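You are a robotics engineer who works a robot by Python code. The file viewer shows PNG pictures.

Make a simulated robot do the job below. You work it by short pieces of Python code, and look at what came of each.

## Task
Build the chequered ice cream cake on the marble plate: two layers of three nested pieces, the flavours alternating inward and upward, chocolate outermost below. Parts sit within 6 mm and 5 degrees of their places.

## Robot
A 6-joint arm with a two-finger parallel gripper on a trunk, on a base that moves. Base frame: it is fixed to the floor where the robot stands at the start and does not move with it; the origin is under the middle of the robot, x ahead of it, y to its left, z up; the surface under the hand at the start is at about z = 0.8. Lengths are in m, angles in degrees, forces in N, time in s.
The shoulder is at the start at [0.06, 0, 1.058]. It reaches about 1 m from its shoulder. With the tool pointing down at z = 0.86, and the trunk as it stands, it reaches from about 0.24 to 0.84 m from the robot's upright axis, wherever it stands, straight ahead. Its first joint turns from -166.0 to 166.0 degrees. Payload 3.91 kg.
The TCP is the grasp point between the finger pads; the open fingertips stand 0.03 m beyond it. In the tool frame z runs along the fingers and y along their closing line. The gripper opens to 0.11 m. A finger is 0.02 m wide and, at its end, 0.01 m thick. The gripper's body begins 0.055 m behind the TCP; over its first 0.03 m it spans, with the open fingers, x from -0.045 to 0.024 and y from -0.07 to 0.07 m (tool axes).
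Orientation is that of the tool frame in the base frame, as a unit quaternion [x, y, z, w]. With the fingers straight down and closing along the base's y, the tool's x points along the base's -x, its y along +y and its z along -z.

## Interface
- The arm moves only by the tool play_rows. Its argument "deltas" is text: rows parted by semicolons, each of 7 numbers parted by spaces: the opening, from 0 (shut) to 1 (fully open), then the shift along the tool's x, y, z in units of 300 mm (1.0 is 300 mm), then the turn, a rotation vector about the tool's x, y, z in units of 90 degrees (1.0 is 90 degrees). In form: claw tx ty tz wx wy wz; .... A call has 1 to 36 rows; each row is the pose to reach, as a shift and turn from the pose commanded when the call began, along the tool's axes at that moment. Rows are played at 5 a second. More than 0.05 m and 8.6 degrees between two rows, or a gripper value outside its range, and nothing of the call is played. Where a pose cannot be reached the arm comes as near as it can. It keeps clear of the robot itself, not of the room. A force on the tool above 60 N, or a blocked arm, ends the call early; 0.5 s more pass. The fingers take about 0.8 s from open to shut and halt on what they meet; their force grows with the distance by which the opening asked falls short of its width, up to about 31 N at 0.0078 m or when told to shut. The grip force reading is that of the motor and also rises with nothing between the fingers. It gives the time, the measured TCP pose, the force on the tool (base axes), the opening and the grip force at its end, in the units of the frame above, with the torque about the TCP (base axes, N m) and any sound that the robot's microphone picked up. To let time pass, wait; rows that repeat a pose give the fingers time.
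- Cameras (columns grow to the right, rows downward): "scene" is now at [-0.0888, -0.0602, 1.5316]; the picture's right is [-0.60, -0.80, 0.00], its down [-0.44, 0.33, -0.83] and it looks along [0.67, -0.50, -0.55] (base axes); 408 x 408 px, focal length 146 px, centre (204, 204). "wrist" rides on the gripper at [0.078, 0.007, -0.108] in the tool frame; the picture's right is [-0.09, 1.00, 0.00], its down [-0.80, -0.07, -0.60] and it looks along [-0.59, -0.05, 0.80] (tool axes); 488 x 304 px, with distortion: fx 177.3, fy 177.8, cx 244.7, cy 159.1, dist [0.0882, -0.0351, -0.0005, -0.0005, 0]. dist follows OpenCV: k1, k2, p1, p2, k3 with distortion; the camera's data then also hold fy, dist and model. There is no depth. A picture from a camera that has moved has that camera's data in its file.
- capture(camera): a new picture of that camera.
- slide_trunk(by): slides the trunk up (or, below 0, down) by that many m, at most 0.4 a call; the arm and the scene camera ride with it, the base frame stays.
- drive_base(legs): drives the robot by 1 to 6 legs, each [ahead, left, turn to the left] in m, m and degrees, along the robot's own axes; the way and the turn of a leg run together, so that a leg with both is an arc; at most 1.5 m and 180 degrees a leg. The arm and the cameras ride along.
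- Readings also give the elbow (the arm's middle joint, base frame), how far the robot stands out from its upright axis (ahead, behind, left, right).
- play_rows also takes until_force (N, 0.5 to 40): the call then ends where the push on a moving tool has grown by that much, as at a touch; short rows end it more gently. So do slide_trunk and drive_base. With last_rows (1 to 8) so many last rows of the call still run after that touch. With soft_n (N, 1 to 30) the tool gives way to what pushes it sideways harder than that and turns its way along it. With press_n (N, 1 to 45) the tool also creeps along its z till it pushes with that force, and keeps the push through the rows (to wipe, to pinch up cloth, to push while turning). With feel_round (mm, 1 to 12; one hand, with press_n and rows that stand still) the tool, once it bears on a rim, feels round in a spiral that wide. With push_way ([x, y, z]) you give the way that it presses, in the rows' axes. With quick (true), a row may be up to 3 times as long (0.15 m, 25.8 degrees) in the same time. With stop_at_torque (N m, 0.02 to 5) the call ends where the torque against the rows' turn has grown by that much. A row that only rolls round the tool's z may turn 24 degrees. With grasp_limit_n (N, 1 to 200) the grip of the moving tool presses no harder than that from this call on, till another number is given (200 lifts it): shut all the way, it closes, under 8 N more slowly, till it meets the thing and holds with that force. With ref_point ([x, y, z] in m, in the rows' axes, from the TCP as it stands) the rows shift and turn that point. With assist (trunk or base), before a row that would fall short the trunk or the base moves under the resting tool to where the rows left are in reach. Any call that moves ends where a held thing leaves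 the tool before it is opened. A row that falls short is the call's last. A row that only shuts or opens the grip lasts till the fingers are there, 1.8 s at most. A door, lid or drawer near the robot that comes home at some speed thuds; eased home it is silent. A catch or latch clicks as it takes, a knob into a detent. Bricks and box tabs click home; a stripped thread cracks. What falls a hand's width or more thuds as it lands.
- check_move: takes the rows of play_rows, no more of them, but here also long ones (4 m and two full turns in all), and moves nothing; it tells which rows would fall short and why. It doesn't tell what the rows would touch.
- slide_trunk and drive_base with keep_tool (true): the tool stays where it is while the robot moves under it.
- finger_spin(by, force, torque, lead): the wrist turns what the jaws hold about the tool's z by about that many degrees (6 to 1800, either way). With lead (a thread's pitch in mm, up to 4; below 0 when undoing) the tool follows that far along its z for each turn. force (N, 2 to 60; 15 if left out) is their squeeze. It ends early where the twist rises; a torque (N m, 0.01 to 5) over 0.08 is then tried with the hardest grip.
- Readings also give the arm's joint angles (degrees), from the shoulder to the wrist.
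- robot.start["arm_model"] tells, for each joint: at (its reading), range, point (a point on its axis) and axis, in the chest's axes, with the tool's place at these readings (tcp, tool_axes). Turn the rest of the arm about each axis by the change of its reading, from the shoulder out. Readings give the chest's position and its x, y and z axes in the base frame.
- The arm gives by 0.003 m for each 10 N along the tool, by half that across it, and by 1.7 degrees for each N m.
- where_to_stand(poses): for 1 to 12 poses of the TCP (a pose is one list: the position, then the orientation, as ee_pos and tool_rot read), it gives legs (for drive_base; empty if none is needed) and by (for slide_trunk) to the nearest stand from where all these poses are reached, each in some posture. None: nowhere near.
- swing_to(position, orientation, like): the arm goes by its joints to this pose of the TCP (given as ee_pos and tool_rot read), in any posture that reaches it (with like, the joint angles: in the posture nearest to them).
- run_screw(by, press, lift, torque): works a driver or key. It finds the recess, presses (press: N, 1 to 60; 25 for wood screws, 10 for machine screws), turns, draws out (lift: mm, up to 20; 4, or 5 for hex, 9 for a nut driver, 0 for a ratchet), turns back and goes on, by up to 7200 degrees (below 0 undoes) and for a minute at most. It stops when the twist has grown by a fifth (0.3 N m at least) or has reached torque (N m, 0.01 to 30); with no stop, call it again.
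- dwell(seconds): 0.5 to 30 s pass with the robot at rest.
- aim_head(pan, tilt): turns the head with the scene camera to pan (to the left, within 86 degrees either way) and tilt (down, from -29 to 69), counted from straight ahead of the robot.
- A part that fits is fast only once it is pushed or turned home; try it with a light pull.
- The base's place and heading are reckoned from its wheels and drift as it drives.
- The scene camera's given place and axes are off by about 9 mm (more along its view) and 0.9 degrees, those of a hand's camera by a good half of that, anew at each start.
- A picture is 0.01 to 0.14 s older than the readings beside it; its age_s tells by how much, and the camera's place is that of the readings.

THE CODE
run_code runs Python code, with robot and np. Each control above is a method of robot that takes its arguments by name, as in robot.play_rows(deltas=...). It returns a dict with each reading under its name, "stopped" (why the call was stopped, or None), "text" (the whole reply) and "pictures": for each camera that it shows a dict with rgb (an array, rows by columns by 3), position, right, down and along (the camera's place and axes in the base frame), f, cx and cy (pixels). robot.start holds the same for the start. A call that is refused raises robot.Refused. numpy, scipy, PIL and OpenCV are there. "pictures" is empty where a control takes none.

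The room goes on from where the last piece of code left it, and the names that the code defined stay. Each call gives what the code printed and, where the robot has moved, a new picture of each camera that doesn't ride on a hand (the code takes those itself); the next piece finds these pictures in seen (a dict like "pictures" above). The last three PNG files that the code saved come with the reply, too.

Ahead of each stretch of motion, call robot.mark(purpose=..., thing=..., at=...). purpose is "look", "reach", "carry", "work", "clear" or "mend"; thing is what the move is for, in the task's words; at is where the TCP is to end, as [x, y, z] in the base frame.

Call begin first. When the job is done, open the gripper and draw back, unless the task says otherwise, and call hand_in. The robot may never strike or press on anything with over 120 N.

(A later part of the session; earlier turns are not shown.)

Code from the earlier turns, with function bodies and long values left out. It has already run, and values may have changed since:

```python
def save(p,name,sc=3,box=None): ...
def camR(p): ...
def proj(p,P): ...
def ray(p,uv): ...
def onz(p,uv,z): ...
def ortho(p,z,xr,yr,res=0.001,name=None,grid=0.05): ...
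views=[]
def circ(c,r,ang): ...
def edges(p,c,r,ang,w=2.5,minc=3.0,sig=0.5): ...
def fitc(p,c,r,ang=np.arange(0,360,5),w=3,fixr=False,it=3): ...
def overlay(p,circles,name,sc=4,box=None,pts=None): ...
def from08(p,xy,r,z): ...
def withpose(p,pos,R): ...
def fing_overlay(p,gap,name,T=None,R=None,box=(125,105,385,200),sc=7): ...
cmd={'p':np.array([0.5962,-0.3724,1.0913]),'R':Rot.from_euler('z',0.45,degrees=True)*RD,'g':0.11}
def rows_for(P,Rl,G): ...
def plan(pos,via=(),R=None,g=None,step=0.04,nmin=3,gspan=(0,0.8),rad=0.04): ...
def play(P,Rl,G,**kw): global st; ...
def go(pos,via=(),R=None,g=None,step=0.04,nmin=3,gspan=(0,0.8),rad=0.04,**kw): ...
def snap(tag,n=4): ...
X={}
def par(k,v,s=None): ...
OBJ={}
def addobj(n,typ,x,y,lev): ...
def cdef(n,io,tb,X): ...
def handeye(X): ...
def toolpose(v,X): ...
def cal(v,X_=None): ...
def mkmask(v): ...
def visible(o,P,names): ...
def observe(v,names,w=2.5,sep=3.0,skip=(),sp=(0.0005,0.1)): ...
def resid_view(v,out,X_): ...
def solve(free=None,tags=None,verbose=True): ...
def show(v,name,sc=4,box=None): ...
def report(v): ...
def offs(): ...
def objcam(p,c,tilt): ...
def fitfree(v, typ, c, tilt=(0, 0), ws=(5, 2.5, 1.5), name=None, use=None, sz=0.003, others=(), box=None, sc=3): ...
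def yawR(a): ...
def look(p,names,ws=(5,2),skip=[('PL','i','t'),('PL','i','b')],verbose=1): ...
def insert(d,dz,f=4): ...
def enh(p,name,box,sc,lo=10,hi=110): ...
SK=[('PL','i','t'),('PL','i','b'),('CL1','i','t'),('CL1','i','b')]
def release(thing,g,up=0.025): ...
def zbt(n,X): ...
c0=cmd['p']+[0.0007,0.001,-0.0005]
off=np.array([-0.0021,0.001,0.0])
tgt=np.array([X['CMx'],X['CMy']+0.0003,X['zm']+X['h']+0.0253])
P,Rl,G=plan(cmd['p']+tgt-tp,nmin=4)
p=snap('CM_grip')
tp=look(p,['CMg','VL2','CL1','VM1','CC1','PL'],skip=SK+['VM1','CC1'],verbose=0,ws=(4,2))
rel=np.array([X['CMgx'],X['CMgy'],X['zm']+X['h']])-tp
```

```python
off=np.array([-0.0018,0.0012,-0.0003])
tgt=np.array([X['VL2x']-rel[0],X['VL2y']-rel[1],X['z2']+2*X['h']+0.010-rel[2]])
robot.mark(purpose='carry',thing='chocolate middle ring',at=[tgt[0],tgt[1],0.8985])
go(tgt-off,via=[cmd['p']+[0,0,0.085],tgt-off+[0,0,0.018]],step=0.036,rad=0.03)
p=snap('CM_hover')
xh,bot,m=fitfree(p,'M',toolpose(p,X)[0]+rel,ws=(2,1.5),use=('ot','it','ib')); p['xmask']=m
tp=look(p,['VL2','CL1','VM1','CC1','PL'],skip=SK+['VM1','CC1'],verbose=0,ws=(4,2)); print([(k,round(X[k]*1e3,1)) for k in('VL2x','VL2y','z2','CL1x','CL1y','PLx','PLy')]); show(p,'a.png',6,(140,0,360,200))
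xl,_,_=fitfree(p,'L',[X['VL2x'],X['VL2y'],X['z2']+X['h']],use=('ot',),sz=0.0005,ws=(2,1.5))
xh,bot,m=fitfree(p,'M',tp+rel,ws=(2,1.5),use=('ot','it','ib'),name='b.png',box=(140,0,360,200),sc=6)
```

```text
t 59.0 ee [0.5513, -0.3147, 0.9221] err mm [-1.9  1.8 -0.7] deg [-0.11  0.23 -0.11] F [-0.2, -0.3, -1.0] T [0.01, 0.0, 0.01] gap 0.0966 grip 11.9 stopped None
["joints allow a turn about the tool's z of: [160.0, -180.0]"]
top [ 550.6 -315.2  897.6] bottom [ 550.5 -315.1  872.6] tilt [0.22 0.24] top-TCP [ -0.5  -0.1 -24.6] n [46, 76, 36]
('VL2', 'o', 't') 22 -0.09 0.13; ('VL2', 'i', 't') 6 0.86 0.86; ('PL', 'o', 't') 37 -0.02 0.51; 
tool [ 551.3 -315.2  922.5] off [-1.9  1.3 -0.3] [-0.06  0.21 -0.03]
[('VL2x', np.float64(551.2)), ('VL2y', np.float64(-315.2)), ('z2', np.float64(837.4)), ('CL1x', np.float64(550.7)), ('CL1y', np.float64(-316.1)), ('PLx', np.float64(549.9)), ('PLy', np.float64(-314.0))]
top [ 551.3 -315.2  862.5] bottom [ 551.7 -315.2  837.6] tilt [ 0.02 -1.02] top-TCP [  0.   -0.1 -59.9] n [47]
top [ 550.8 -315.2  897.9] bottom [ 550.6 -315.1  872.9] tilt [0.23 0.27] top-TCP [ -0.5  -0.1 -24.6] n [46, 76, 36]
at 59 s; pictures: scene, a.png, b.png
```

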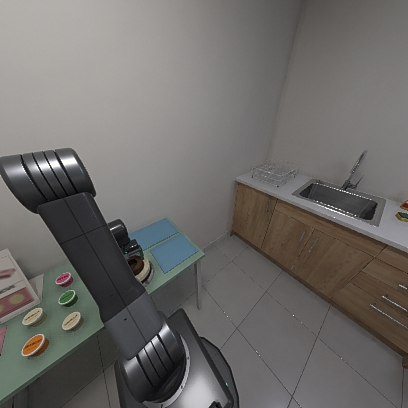

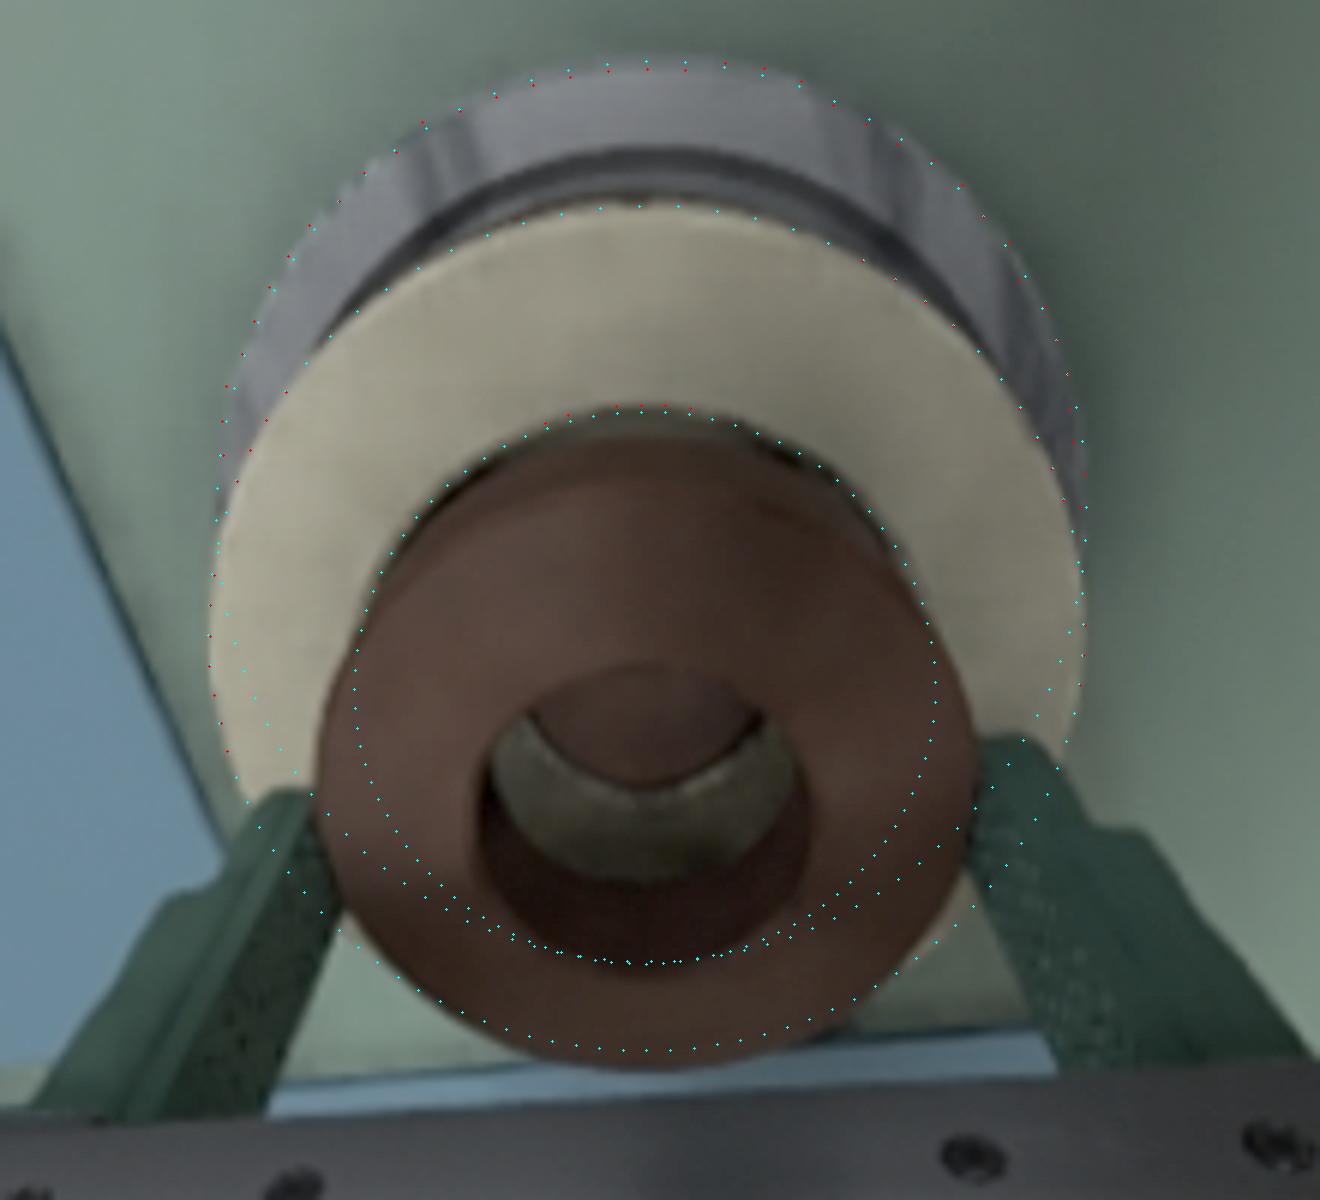

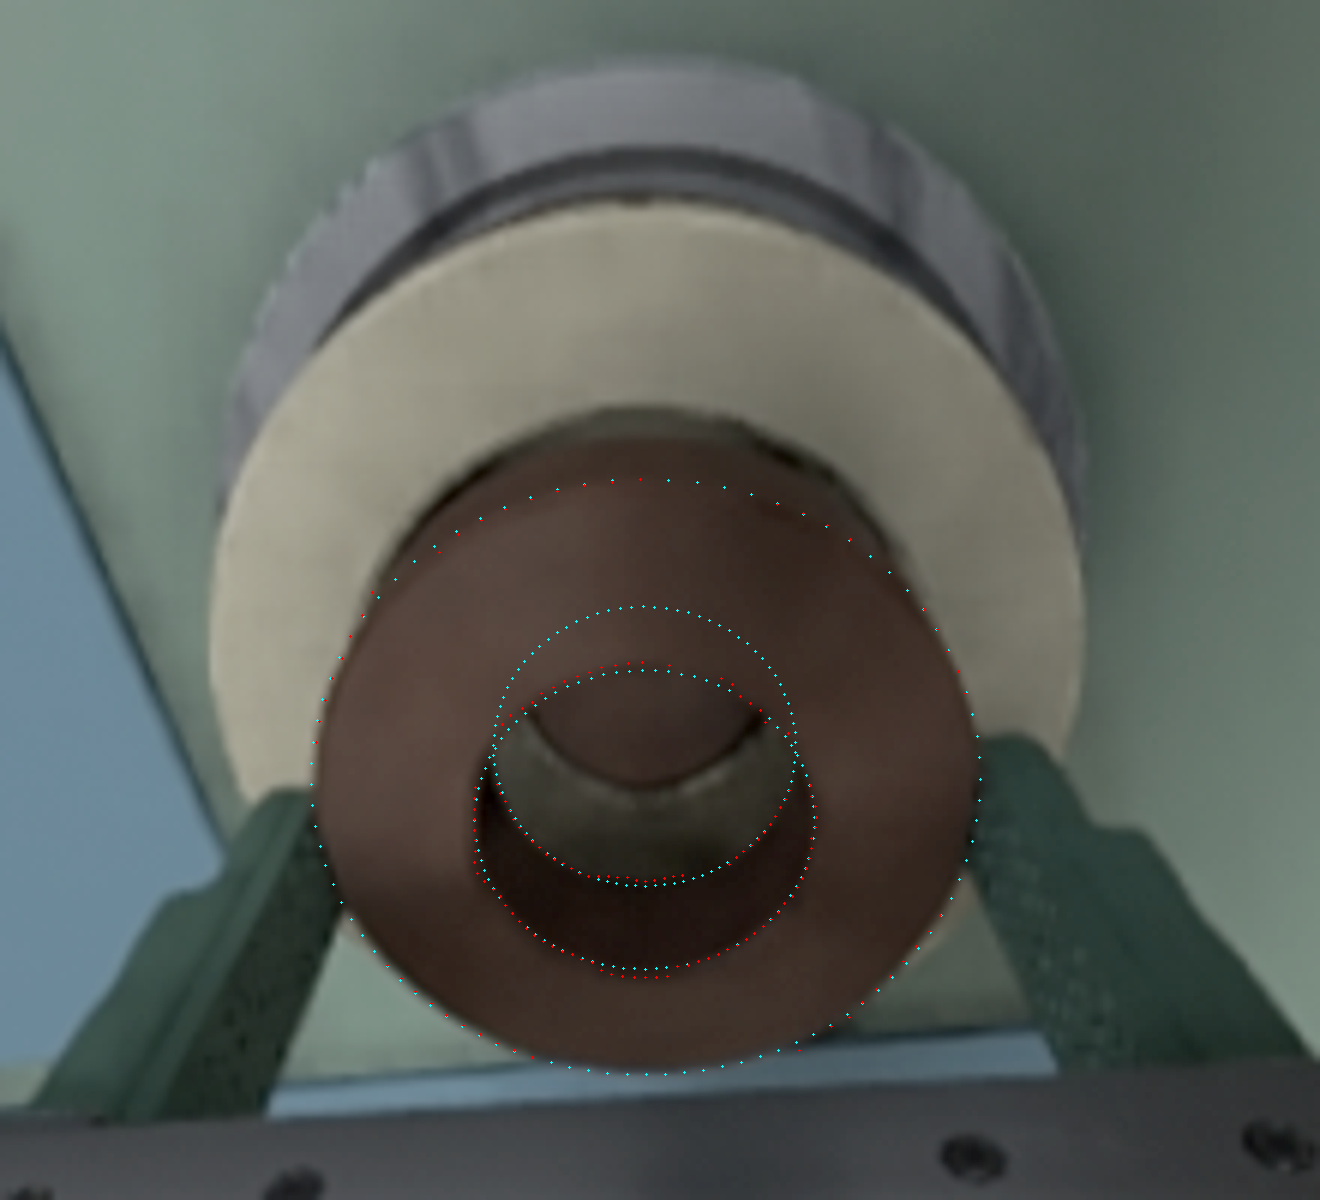

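```python
zt=X['z2']+X['h']+0.0358
robot.mark(purpose='carry',thing='chocolate middle ring',at=[tp[0],tp[1],zt])
insert([0.0,0.0],zt-tp[2])
p=snap('CM_in')
xh,bot,m=fitfree(p,'M',toolpose(p,X)[0]+rel,ws=(2,1.5),use=('ot','it','ib')); p['xmask']=m
tp=look(p,['VL2','CL1','VM1','CC1','PL'],skip=SK+['VM1','CC1'],verbose=0,ws=(4,2))
xl,_,_=fitfree(p,'L',[X['VL2x'],X['VL2y'],X['z2']+X['h']],use=('ot',),sz=0.0005,ws=(2,1.5))
xh,bot,m=fitfree(p,'M',tp+rel,ws=(2,1.5),use=('ot','it','ib'),name='b.png',box=(140,0,360,200),sc=6)
```

```text
t 60.7 ee [0.5522, -0.3145, 0.8983] err mm [-1.   2.  -0.3] deg [-0.11  0.23 -0.11] F [0.5, 0.5, -0.8] T [-0.02, 0.02, 0.04] gap 0.0966 grip 11.8 stopped None
["joints allow a turn about the tool's z of: [160.0, -180.0]"]
top [ 551.6 -314.8  874.3] bottom [ 551.6 -314.6  849.4] tilt [ 0.49 -0.  ] top-TCP [ -0.6  -0.2 -24.5] n [49, 81, 30]
('VL2', 'o', 't') 30 -0.03 0.11; ('PL', 'o', 't') 34 0.34 0.52; 
tool [ 552.2 -315.6  898.4] off [-1.   0.9 -0.2] [-0.15  0.13 -0.04]
top [ 551.3 -315.2  862.6] bottom [ 551.4 -315.1  837.6] tilt [ 0.19 -0.14] top-TCP [ -0.8   0.4 -35.8] n [39]
top [ 551.5 -315.8  873.8] bottom [ 551.5 -315.6  848.8] tilt [ 0.46 -0.01] top-TCP [ -0.6  -0.2 -24.5] n [49, 81, 30]
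at 61 s; pictures: scene, b.png
```

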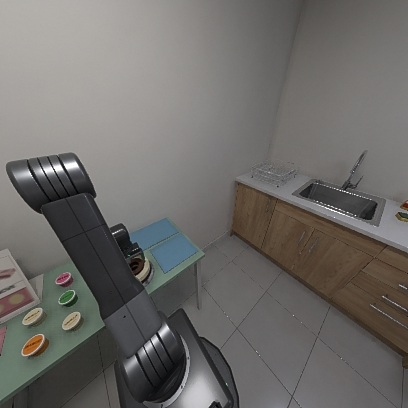

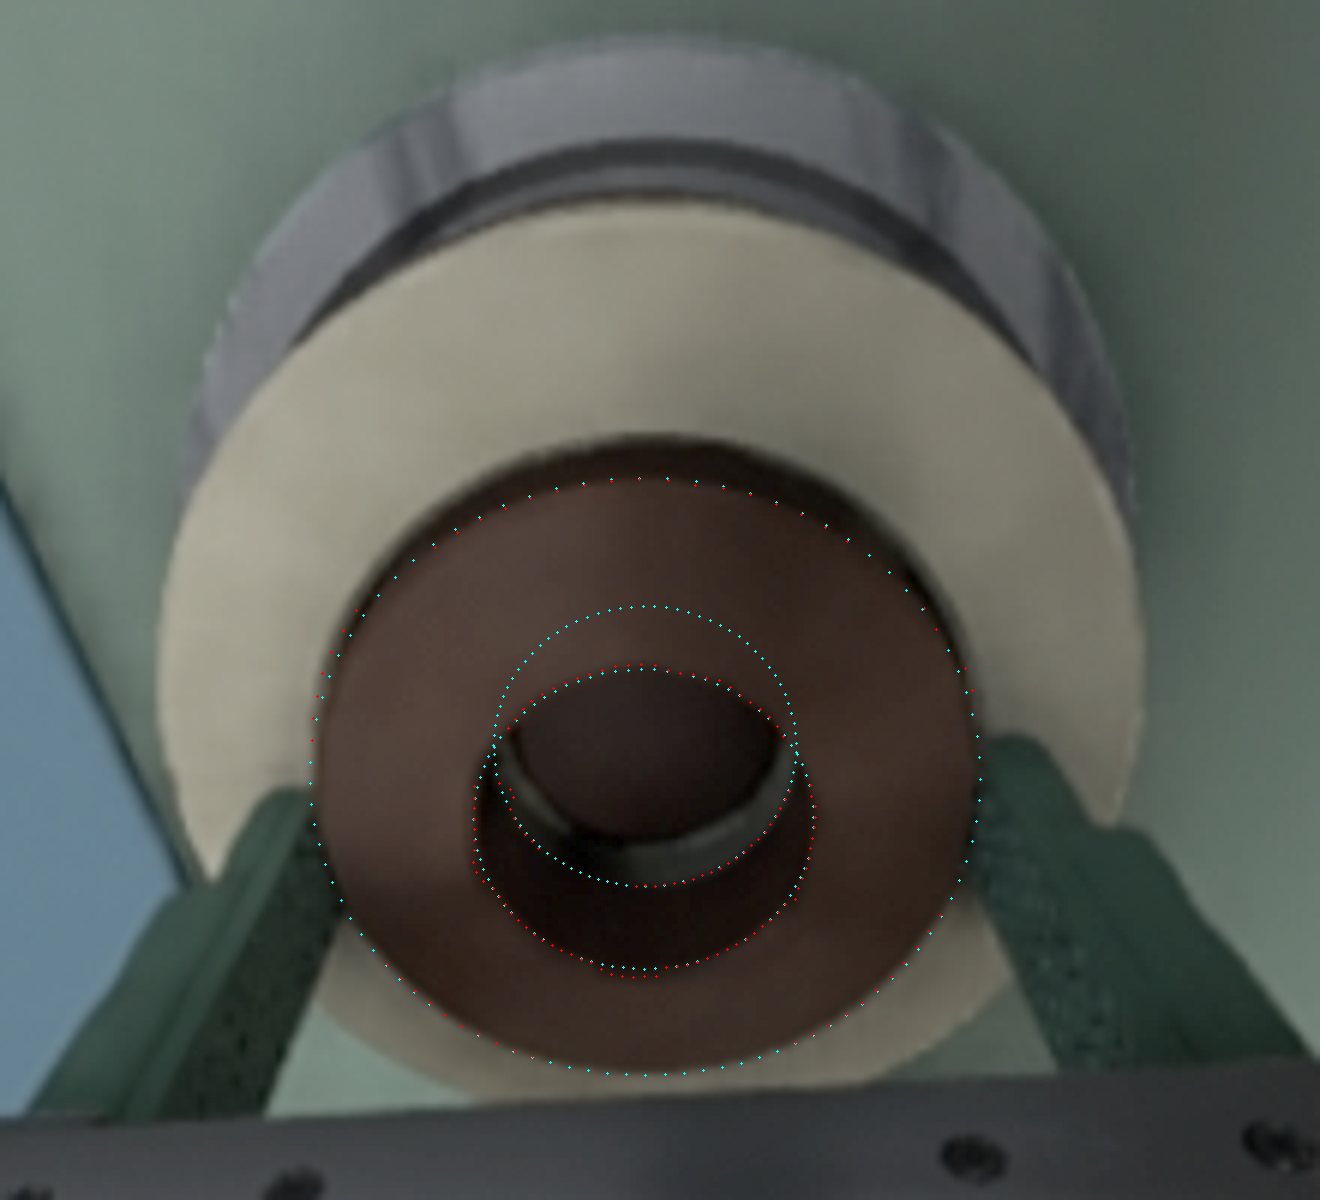

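```python
release('chocolate middle ring',0.105)
p=snap('CM_done'); addobj('CM2','M',0.5515,-0.3156,'2')
SK2=SK+['VM1','CC1',('VL2','i','t'),('VL2','i','b'),('CM2','o','t'),('CM2','o','b'),('CM2','i','b')]
tp=look(p,['VL2','CM2','CL1','VM1','CC1','PL'],skip=SK2,verbose=0,ws=(3,2)); print([(k,round(X[k]*1e3,1)) for k in('CM2x','CM2y','VL2x','VL2y','z2')])
fitfree(p,'L',[X['VL2x'],X['VL2y'],X['z2']+X['h']],use=('ot',),sz=0.0005,ws=(2,1.5))
enh(p,'w.png',(140,0,360,200),6,0,130)
v=[v for v in views if v['tag']=='CC_pre'][0]
print(onz(cal(v),[(1200/3,556/3),(1400/3,538/3),(250/3,631/3)],0.801))
```

```text
t 62.3 ee [0.5502, -0.3163, 0.9226] err mm [-3.   0.2 -1. ] deg [-0.11  0.23 -0.11] F [0.0, -0.4, 0.4] T [0.0, 0.01, 0.0] gap 0.1057 grip 0.1 stopped None
["joints allow a turn about the tool's z of: [160.0, -180.0]"]
('VL2', 'o', 't') 50 -0.05 0.16; ('CM2', 'i', 't') 50 0.13 0.16; ('PL', 'o', 't') 36 0.09 0.51; 
tool [ 550.9 -315.4  923. ] off [-2.2  1.1 -0.6] [-0.13  0.21 -0.08]
[('CM2x', np.float64(551.0)), ('CM2y', np.float64(-315.9)), ('VL2x', np.float64(551.2)), ('VL2y', np.float64(-315.2)), ('z2', np.float64(837.5))]
top [ 551.2 -315.5  862.3] bottom [ 551.2 -315.3  837.3] tilt [ 0.42 -0.06] top-TCP [  0.3  -0.1 -60.7] n [63]
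[[ 0.86811116  0.00761459  0.801     ]
 [ 0.86262222  0.09319648  0.801     ]
 [ 0.88795151 -0.49242195  0.801     ]]
at 62 s; pictures: scene, w.png
```

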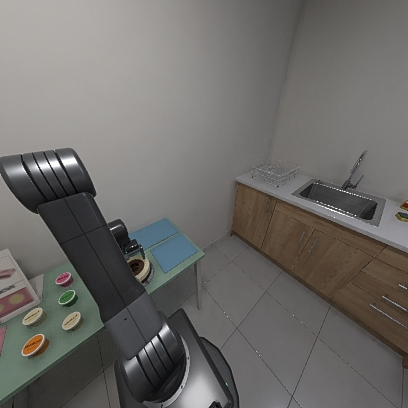

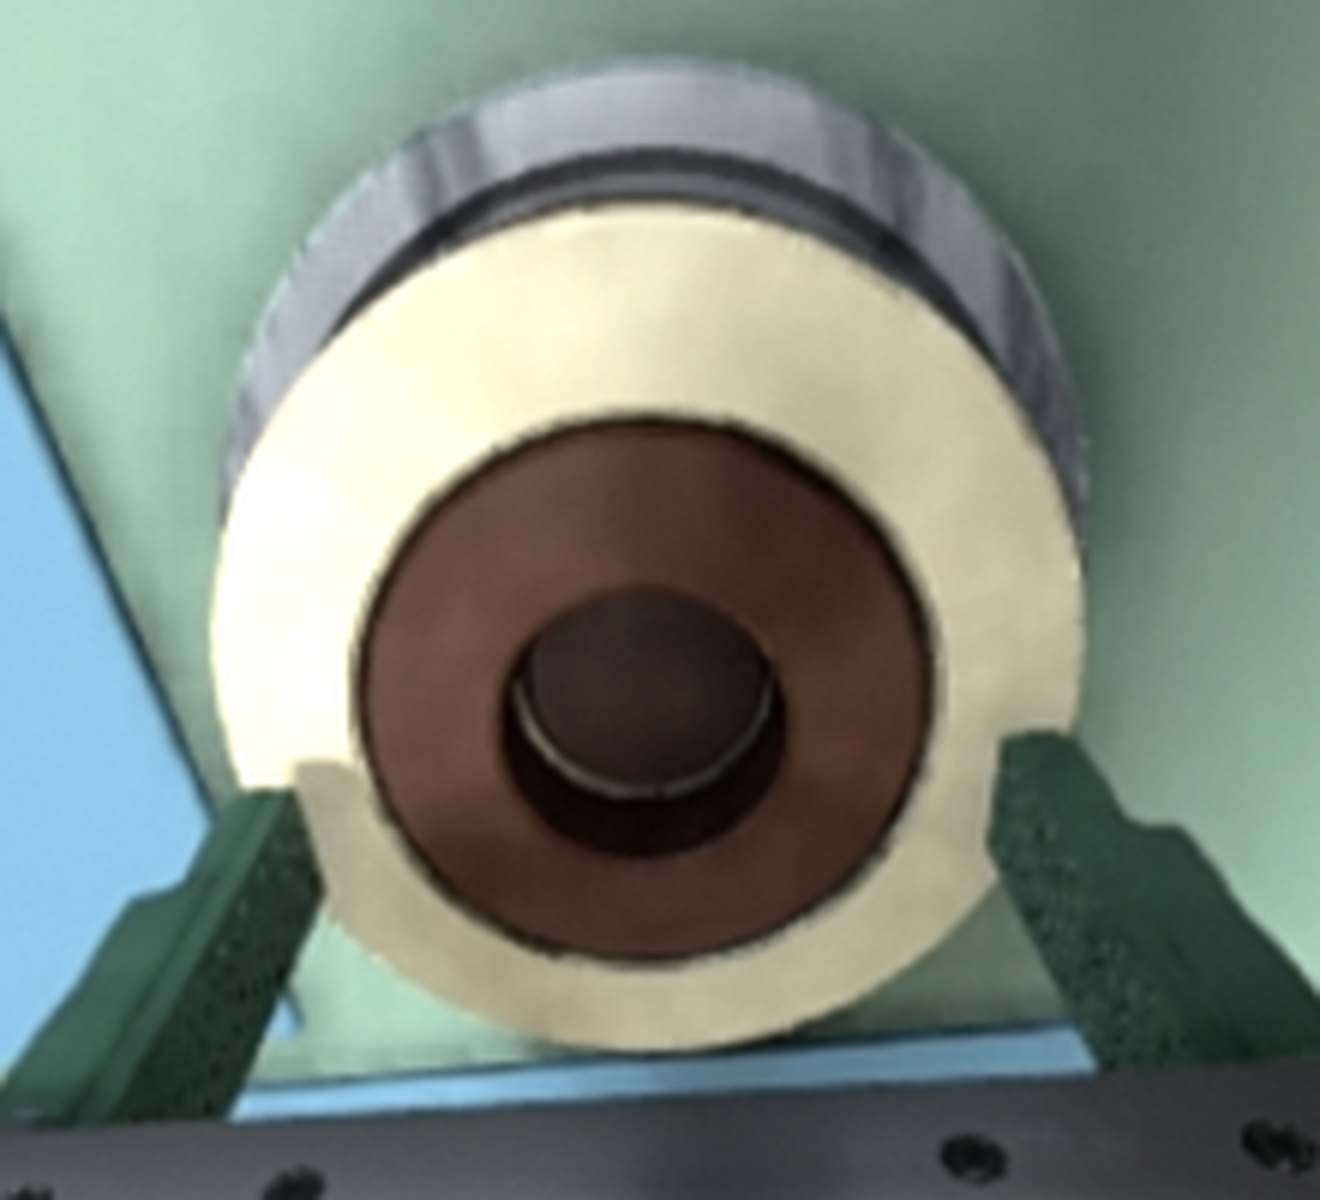

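```python
off=np.array([-0.003,0.001,0.0])
tgt=np.array([X['VCx'],X['VCy'],0.885])
robot.mark(purpose='reach',thing='vanilla core',at=[tgt[0],tgt[1],0.855])
go(tgt-off,via=[(0.35*cmd['p']+0.65*tgt)+[0,0,0.035]],g=0.066,step=0.047,rad=0.2)
p=snap('VC_pre'); tp=look(p,['VC'],verbose=0,ws=(4,2)); print(X['VCx'],X['VCy']); show(p,'a.png',3)
```

```text
t 64.8 ee [0.8174, -0.2099, 0.884] err mm [-2.6  3.3 -1. ] deg [-0.11  0.11 -0.23] F [-0.5, 0.4, 0.3] T [0.04, -0.02, 0.03] gap 0.0656 grip 0.0 stopped None
["joints allow a turn about the tool's z of: [160.0, -180.0]"]
('VC', 'o', 't') 56 0.01 0.11; ('VC', 'o', 'b') 22 0.00 0.07; 
tool [ 817.6 -210.4  883.8] off [-2.4  2.9 -1.2] [-0.14  0.13 -0.16]
0.8169492375649923 -0.21222273933874086
at 65 s; pictures: scene, a.png
```

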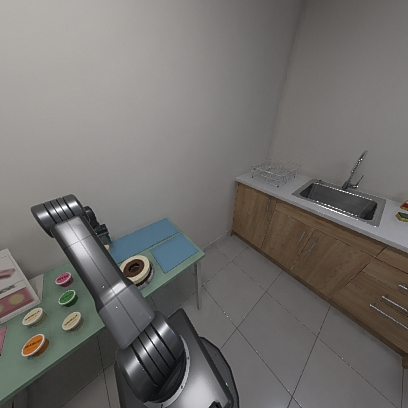

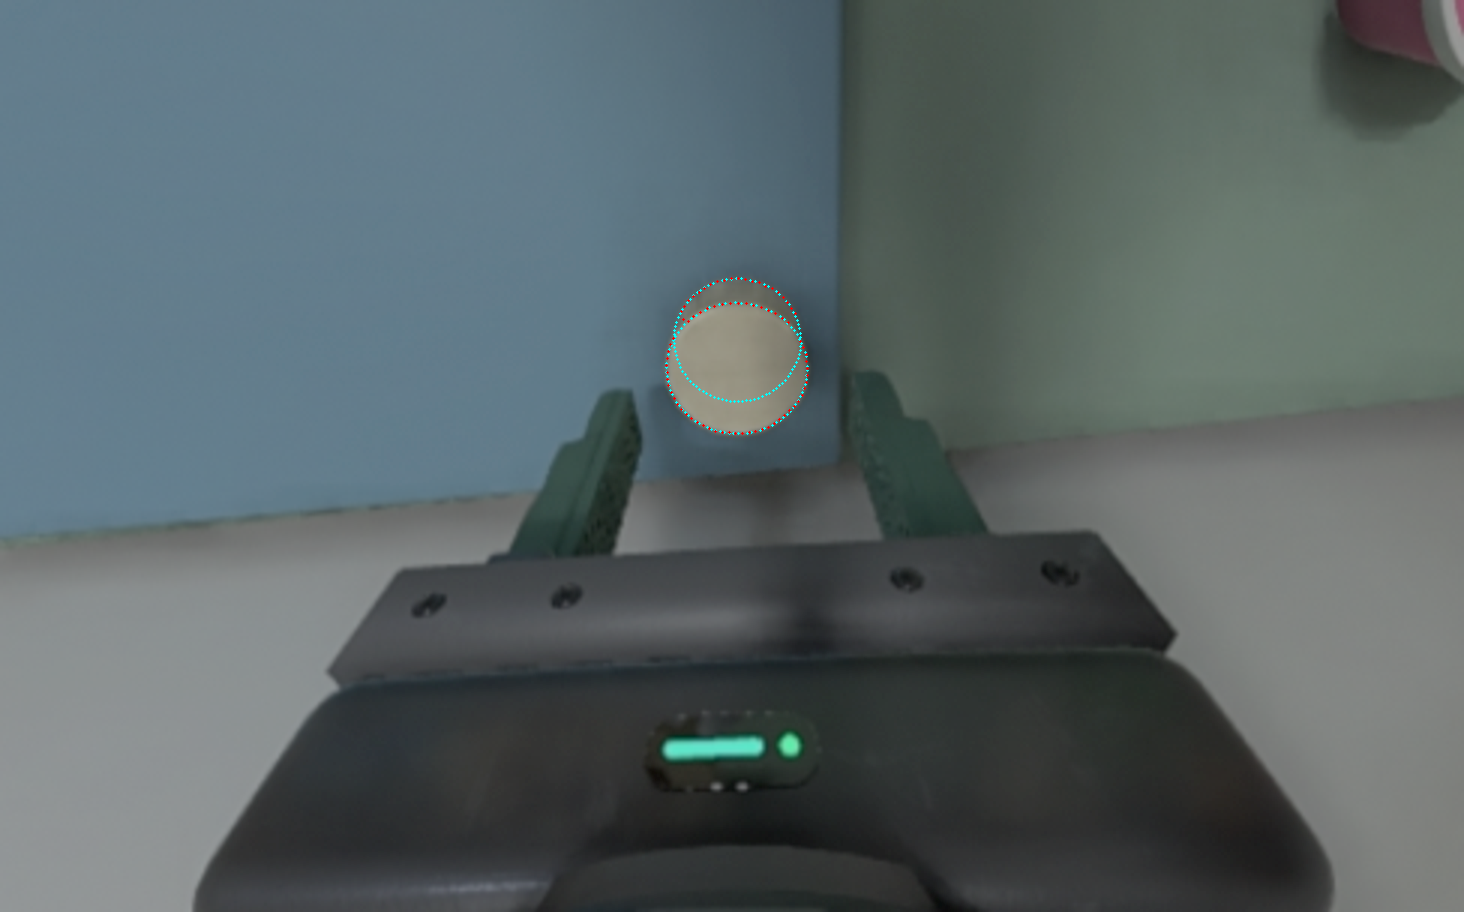

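```python
tgt=np.array([X['VCx'],X['VCy']+0.0006,X['zm']+X['h']+0.025])
robot.mark(purpose='reach',thing='vanilla core',at=tgt.tolist())
P,Rl,G=plan(cmd['p']+tgt-tp,nmin=4,g=0.06)
play(P+[P[-1]],Rl+[Rl[-1]],G+[0.0],grasp_limit_n=11)
p=snap('VC_grip'); tp=toolpose(p,X)[0]
xh,bot,m=fitfree(p,'C',[X['VCx'],X['VCy'],X['zm']+X['h']],ws=(3,1.5),sz=0.0007,name='a.png')
rel=xh[:3]-tp
```

```text
t 67.7 ee [0.8174, -0.2124, 0.8551] err mm [-1.9  2.1 -1. ] deg [-0.    0.34 -0.11] F [-0.2, -0.2, -0.4] T [0.02, 0.04, 0.01] gap 0.047 grip 8.9 stopped None
["joints allow a turn about the tool's z of: [160.0, -180.0]"]
top [ 817.4 -212.4  830.4] bottom [ 817.4 -212.5  805.5] tilt [-0.06  0.06] top-TCP [  0.1  -0.  -25.7] n [52, 37]
at 68 s; pictures: scene, a.png
```

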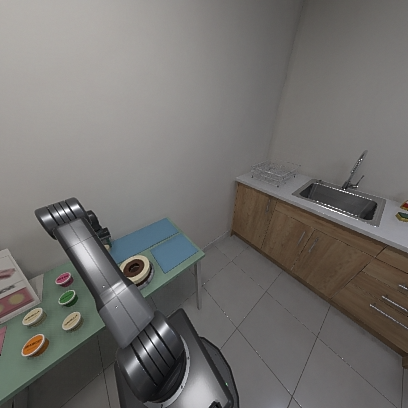

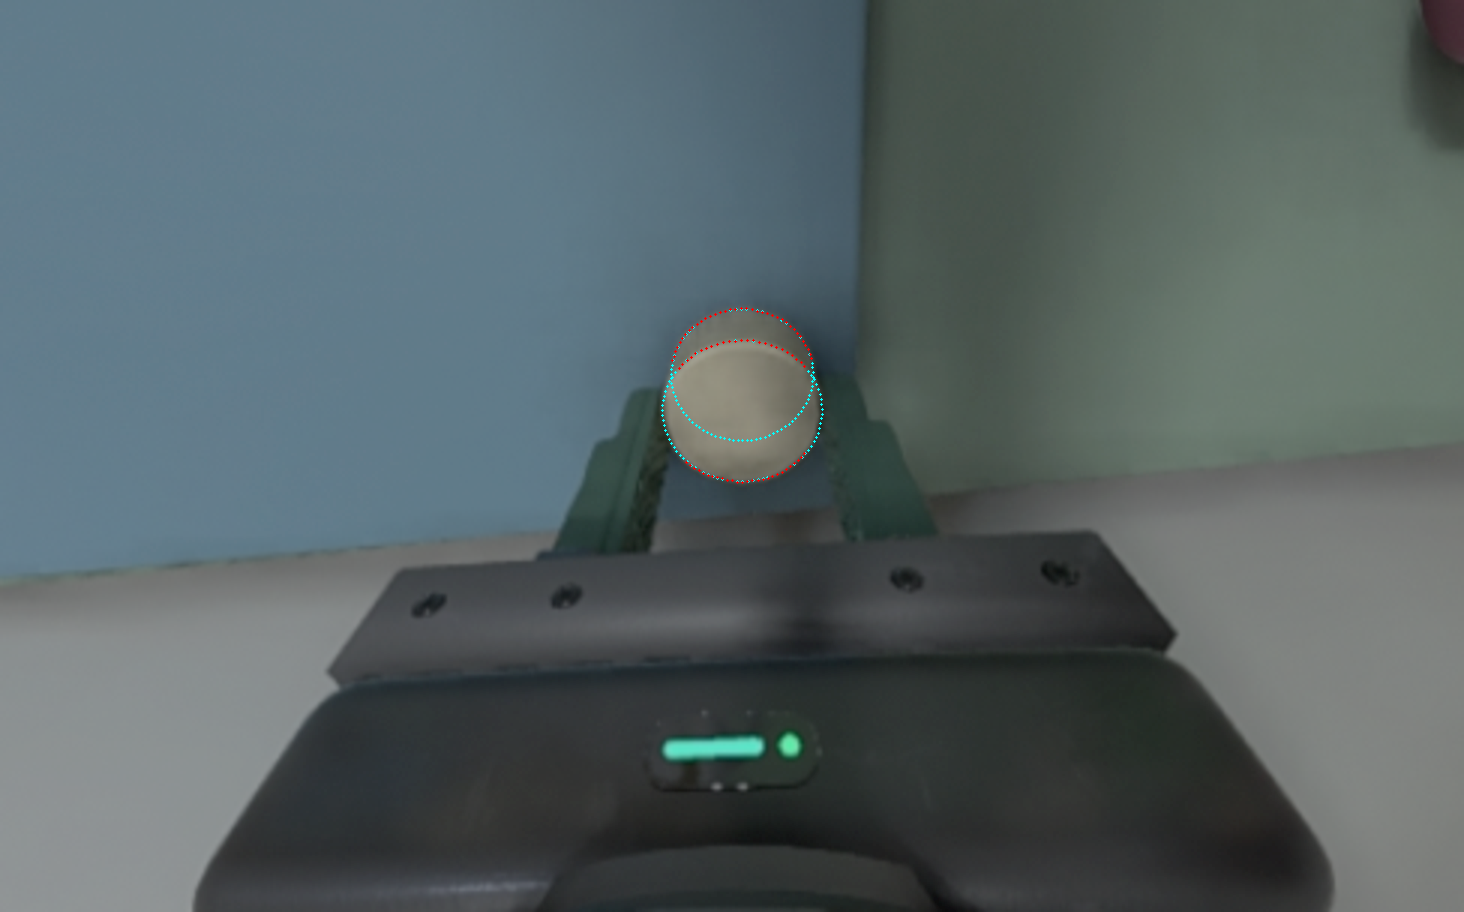

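```python
off=np.array([-0.002,0.0012,-0.0005])
tgt=np.array([X['CM2x']-rel[0],X['CM2y']-rel[1],X['z2']+2*X['h']+0.010-rel[2]])
robot.mark(purpose='carry',thing='vanilla core',at=[tgt[0],tgt[1],0.8985])
go(tgt-off,via=[cmd['p']+[-0.004,0,0.075],tgt-off+[0,0,0.02]],step=0.042,rad=0.05)
p=snap('VC_hover')
xh,bot,m=fitfree(p,'C',toolpose(p,X)[0]+rel,use=('ot',),ws=(1.5,1.2),sz=0.0007); p['xmask']=m
tp=look(p,['VL2','CM2','CL1','VM1','CC1','PL'],skip=SK2,verbose=0,ws=(4,2)); print([(k,round(X[k]*1e3,1)) for k in('CM2x','CM2y','VL2x','VL2y','z2')])
xl,_,_=fitfree(p,'L',[X['VL2x'],X['VL2y'],X['z2']+X['h']],use=('ot',),sz=0.0005,ws=(2,1.5))
xh,bot,m=fitfree(p,'C',tp+rel,use=('ot',),ws=(1.5,1.2),sz=0.0007,name='b.png',box=(140,0,360,200),sc=6)
```

```text
t 70.8 ee [0.5488, -0.3162, 0.9232] err mm [-4.   0.8 -0.5] deg [-0.11  0.23 -0.11] F [0.4, -0.5, -0.7] T [0.02, 0.0, 0.01] gap 0.047 grip 9.6 stopped None
["joints allow a turn about the tool's z of: [160.0, -180.0]"]
top [ 549.2 -315.4  897.4] bottom [ 549.  -314.9  872.4] tilt [1.18 0.48] top-TCP [  0.1   0.2 -25.7] n [51]
('VL2', 'o', 't') 44 -0.13 0.18; ('CM2', 'i', 't') 9 0.36 0.36; ('PL', 'o', 't') 36 -0.27 0.52; 
tool [ 549.9 -316.   924.6] off [-3.   1.1  0.9] [-0.09  0.22 -0.07]
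[('CM2x', np.float64(550.7)), ('CM2y', np.float64(-315.9)), ('VL2x', np.float64(551.2)), ('VL2y', np.float64(-315.2)), ('z2', np.float64(837.4))]
top [ 551.3 -315.1  862.1] bottom [ 551.3 -315.1  837.2] tilt [-0.01 -0.08] top-TCP [  1.4   0.8 -62.4] n [57]
top [ 550.  -315.8  898.9] bottom [ 549.8 -315.3  874. ] tilt [1.15 0.47] top-TCP [  0.1   0.1 -25.6] n [51]
at 71 s; pictures: scene, b.png
```

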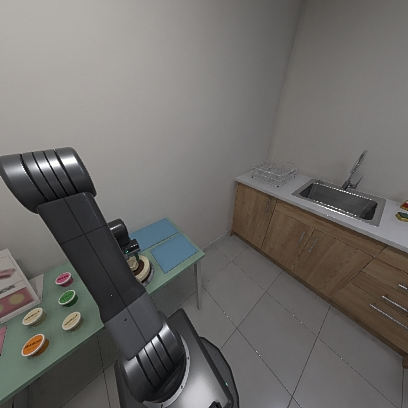

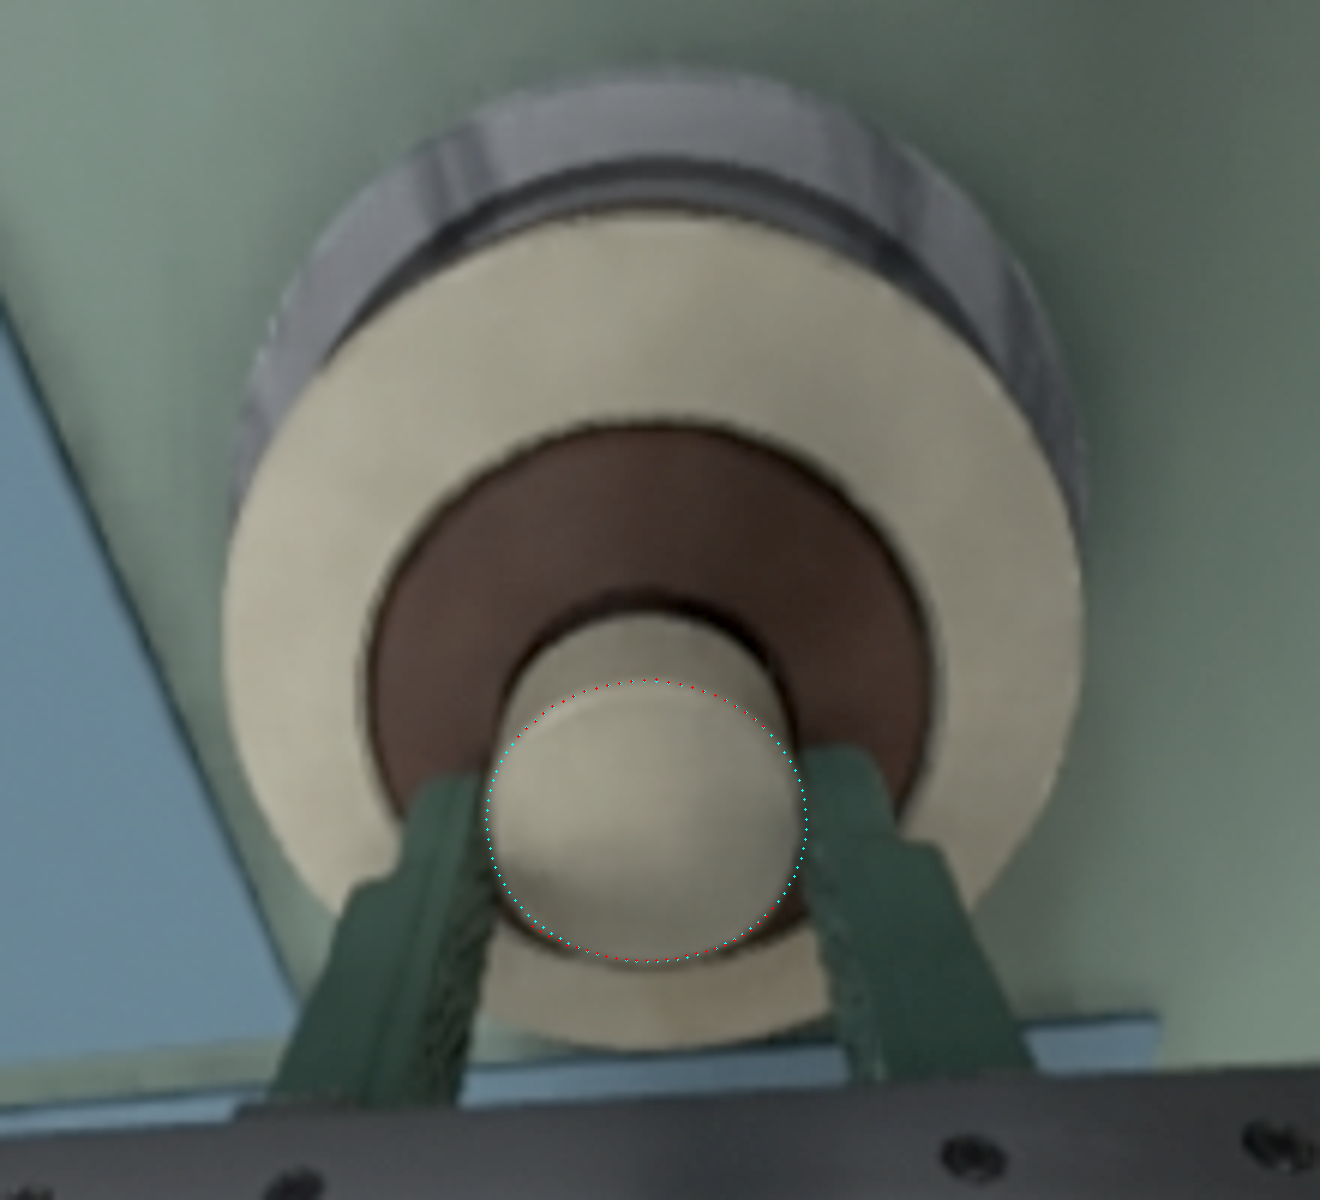

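```python
zt=X['z2']+X['h']+0.0365
robot.mark(purpose='carry',thing='vanilla core',at=[tp[0]+0.001,tp[1],zt])
insert([0.0001,0.0004],zt-tp[2])
p=snap('VC_in')
xh,bot,m=fitfree(p,'C',toolpose(p,X)[0]+rel,use=('ot',),ws=(1.5,1.2),sz=0.0007); p['xmask']=m
tp=look(p,['VL2','CM2','CL1','VM1','CC1','PL'],skip=SK2,verbose=0,ws=(4,2))
xh,bot,m=fitfree(p,'C',tp+rel,use=('ot',),ws=(1.5,1.2),sz=0.0007,name='b.png',box=(140,0,360,200),sc=6)
```

```text
t 72.4 ee [0.5504, -0.3142, 0.8985] err mm [-2.5  2.4  0.5] deg [-0.11  0.34 -0.23] F [0.4, 0.0, -0.1] T [-0.01, 0.0, 0.04] gap 0.047 grip 8.8 stopped None
["joints allow a turn about the tool's z of: [160.0, -180.0]"]
top [ 550.6 -314.3  873.1] bottom [ 551.1 -314.1  848.1] tilt [ 0.49 -0.96] top-TCP [  0.2   0.  -25.6] n [52]
('VL2', 'o', 't') 34 0.03 0.13; ('PL', 'o', 't') 34 0.39 0.51; 
tool [ 551.3 -314.9  898.7] off [-1.6  1.7  0.7] [-0.16  0.28 -0.13]
top [ 551.5 -315.   873.1] bottom [ 551.9 -314.8  848.1] tilt [ 0.48 -0.97] top-TCP [  0.2  -0.  -25.6] n [51]
at 72 s; pictures: scene, b.png
```

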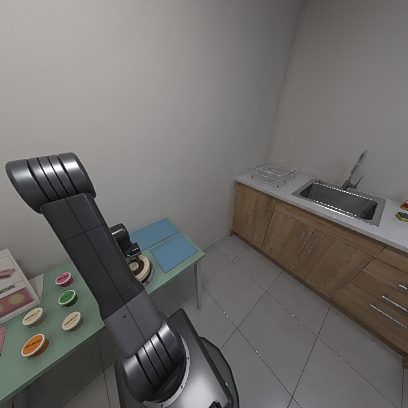

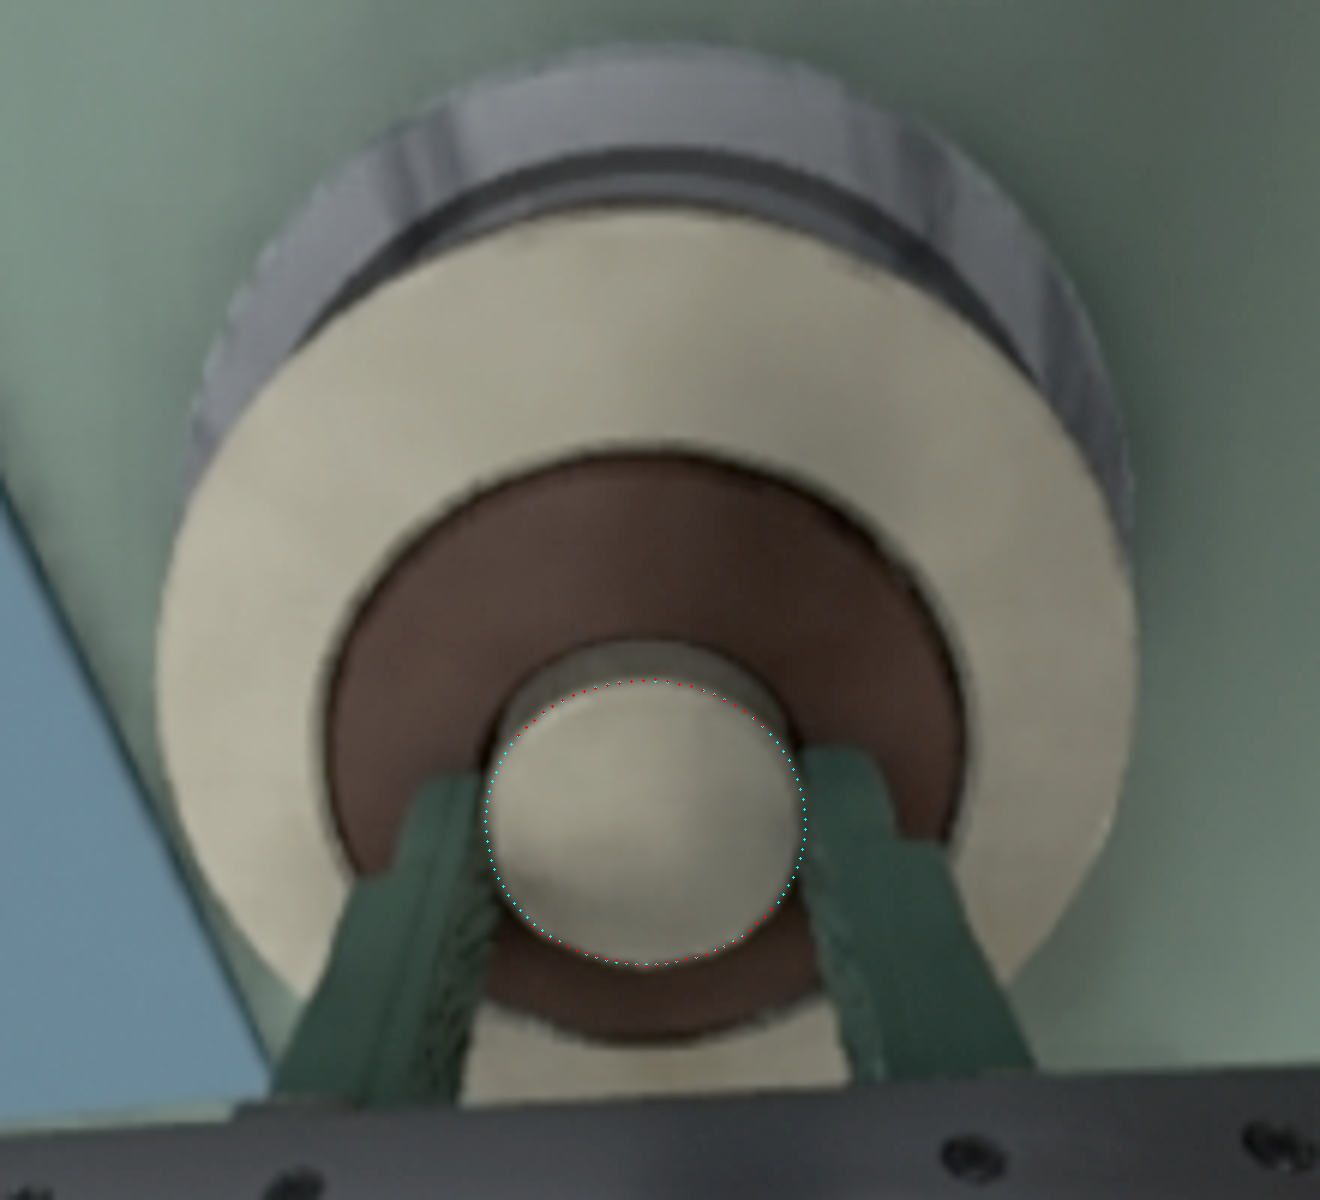

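```python
end=np.array([0.48,-0.30,1.03])
robot.mark(purpose='clear',thing='vanilla core',at=end.tolist())
c0=cmd['p'].copy(); cmd['g']=0.056
P,Rl,G=plan(end-off,via=[c0+[0,0,0.07]],g=0.11,gspan=(0.15,0.7),step=0.045)
play([c0]+P,[cmd['R']]+Rl,[0.056]+G)
p=snap('final'); addobj('VC2','C',0.5515,-0.315,'2')
tp=look(p,['VL2','CM2','VC2','CL1','VM1','CC1','PL'],skip=SK2+['CM2','VC2'],verbose=0,ws=(3,2)); print([(k,round(X[k]*1e3,1)) for k in('PLx','PLy','CL1x','CL1y','VM1x','VM1y','VL2x','VL2y','CM2x','CM2y','zp','z2')])
for t_,n_ in(('L','VL2'),('C','VC2')): fitfree(p,t_,[X[n_+'x'],X[n_+'y'],X['z2']+X['h']],use=('ot',),sz=0.003,ws=(1.5,1.2))
save(p,'w.png',3); enh(p,'a.png',(160,40,320,190),8,0,180); save(robot.capture(camera='scene')['pictures']['scene'],'s.png',6,(0,190,230,370))
```

```text
t 74.5 ee [0.4773, -0.3004, 1.031] err mm [-4.7  0.8  0.5] deg [-0.11  0.23 -0.23] F [0.8, 0.5, 0.5] T [-0.02, 0.0, 0.06] gap 0.11 grip 0.1 stopped None
["joints allow a turn about the tool's z of: [160.0, -180.0]"]
('VL2', 'o', 't') 64 -0.07 0.13; ('CL1', 'o', 'b') 12 -0.10 0.10; ('PL', 'o', 't') 16 -0.47 0.85; 
tool [ 477.7 -300.8 1031.3] off [-4.3  0.4  0.8] [-0.08  0.16 -0.17]
[('PLx', np.float64(549.7)), ('PLy', np.float64(-313.9)), ('CL1x', np.float64(550.5)), ('CL1y', np.float64(-316.0)), ('VM1x', np.float64(550.9)), ('VM1y', np.float64(-315.2)), ('VL2x', np.float64(551.0)), ('VL2y', np.float64(-315.2)), ('CM2x', np.float64(550.6)), ('CM2y', np.float64(-315.8)), ('zp', np.float64(809.4)), ('z2', np.float64(837.3))]
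top [ 551.  -315.2  862.5] bottom [ 550.8 -315.1  837.5] tilt [0.17 0.32] top-TCP [  73.3  -14.4 -168.8] n [77]
top [ 555.2 -312.5  857. ] bottom [ 554.4 -312.   832. ] tilt [0.95 1.89] top-TCP [  77.5  -11.7 -174.4] n [81]
at 75 s; pictures: scene, w.png, a.png, s.png
```

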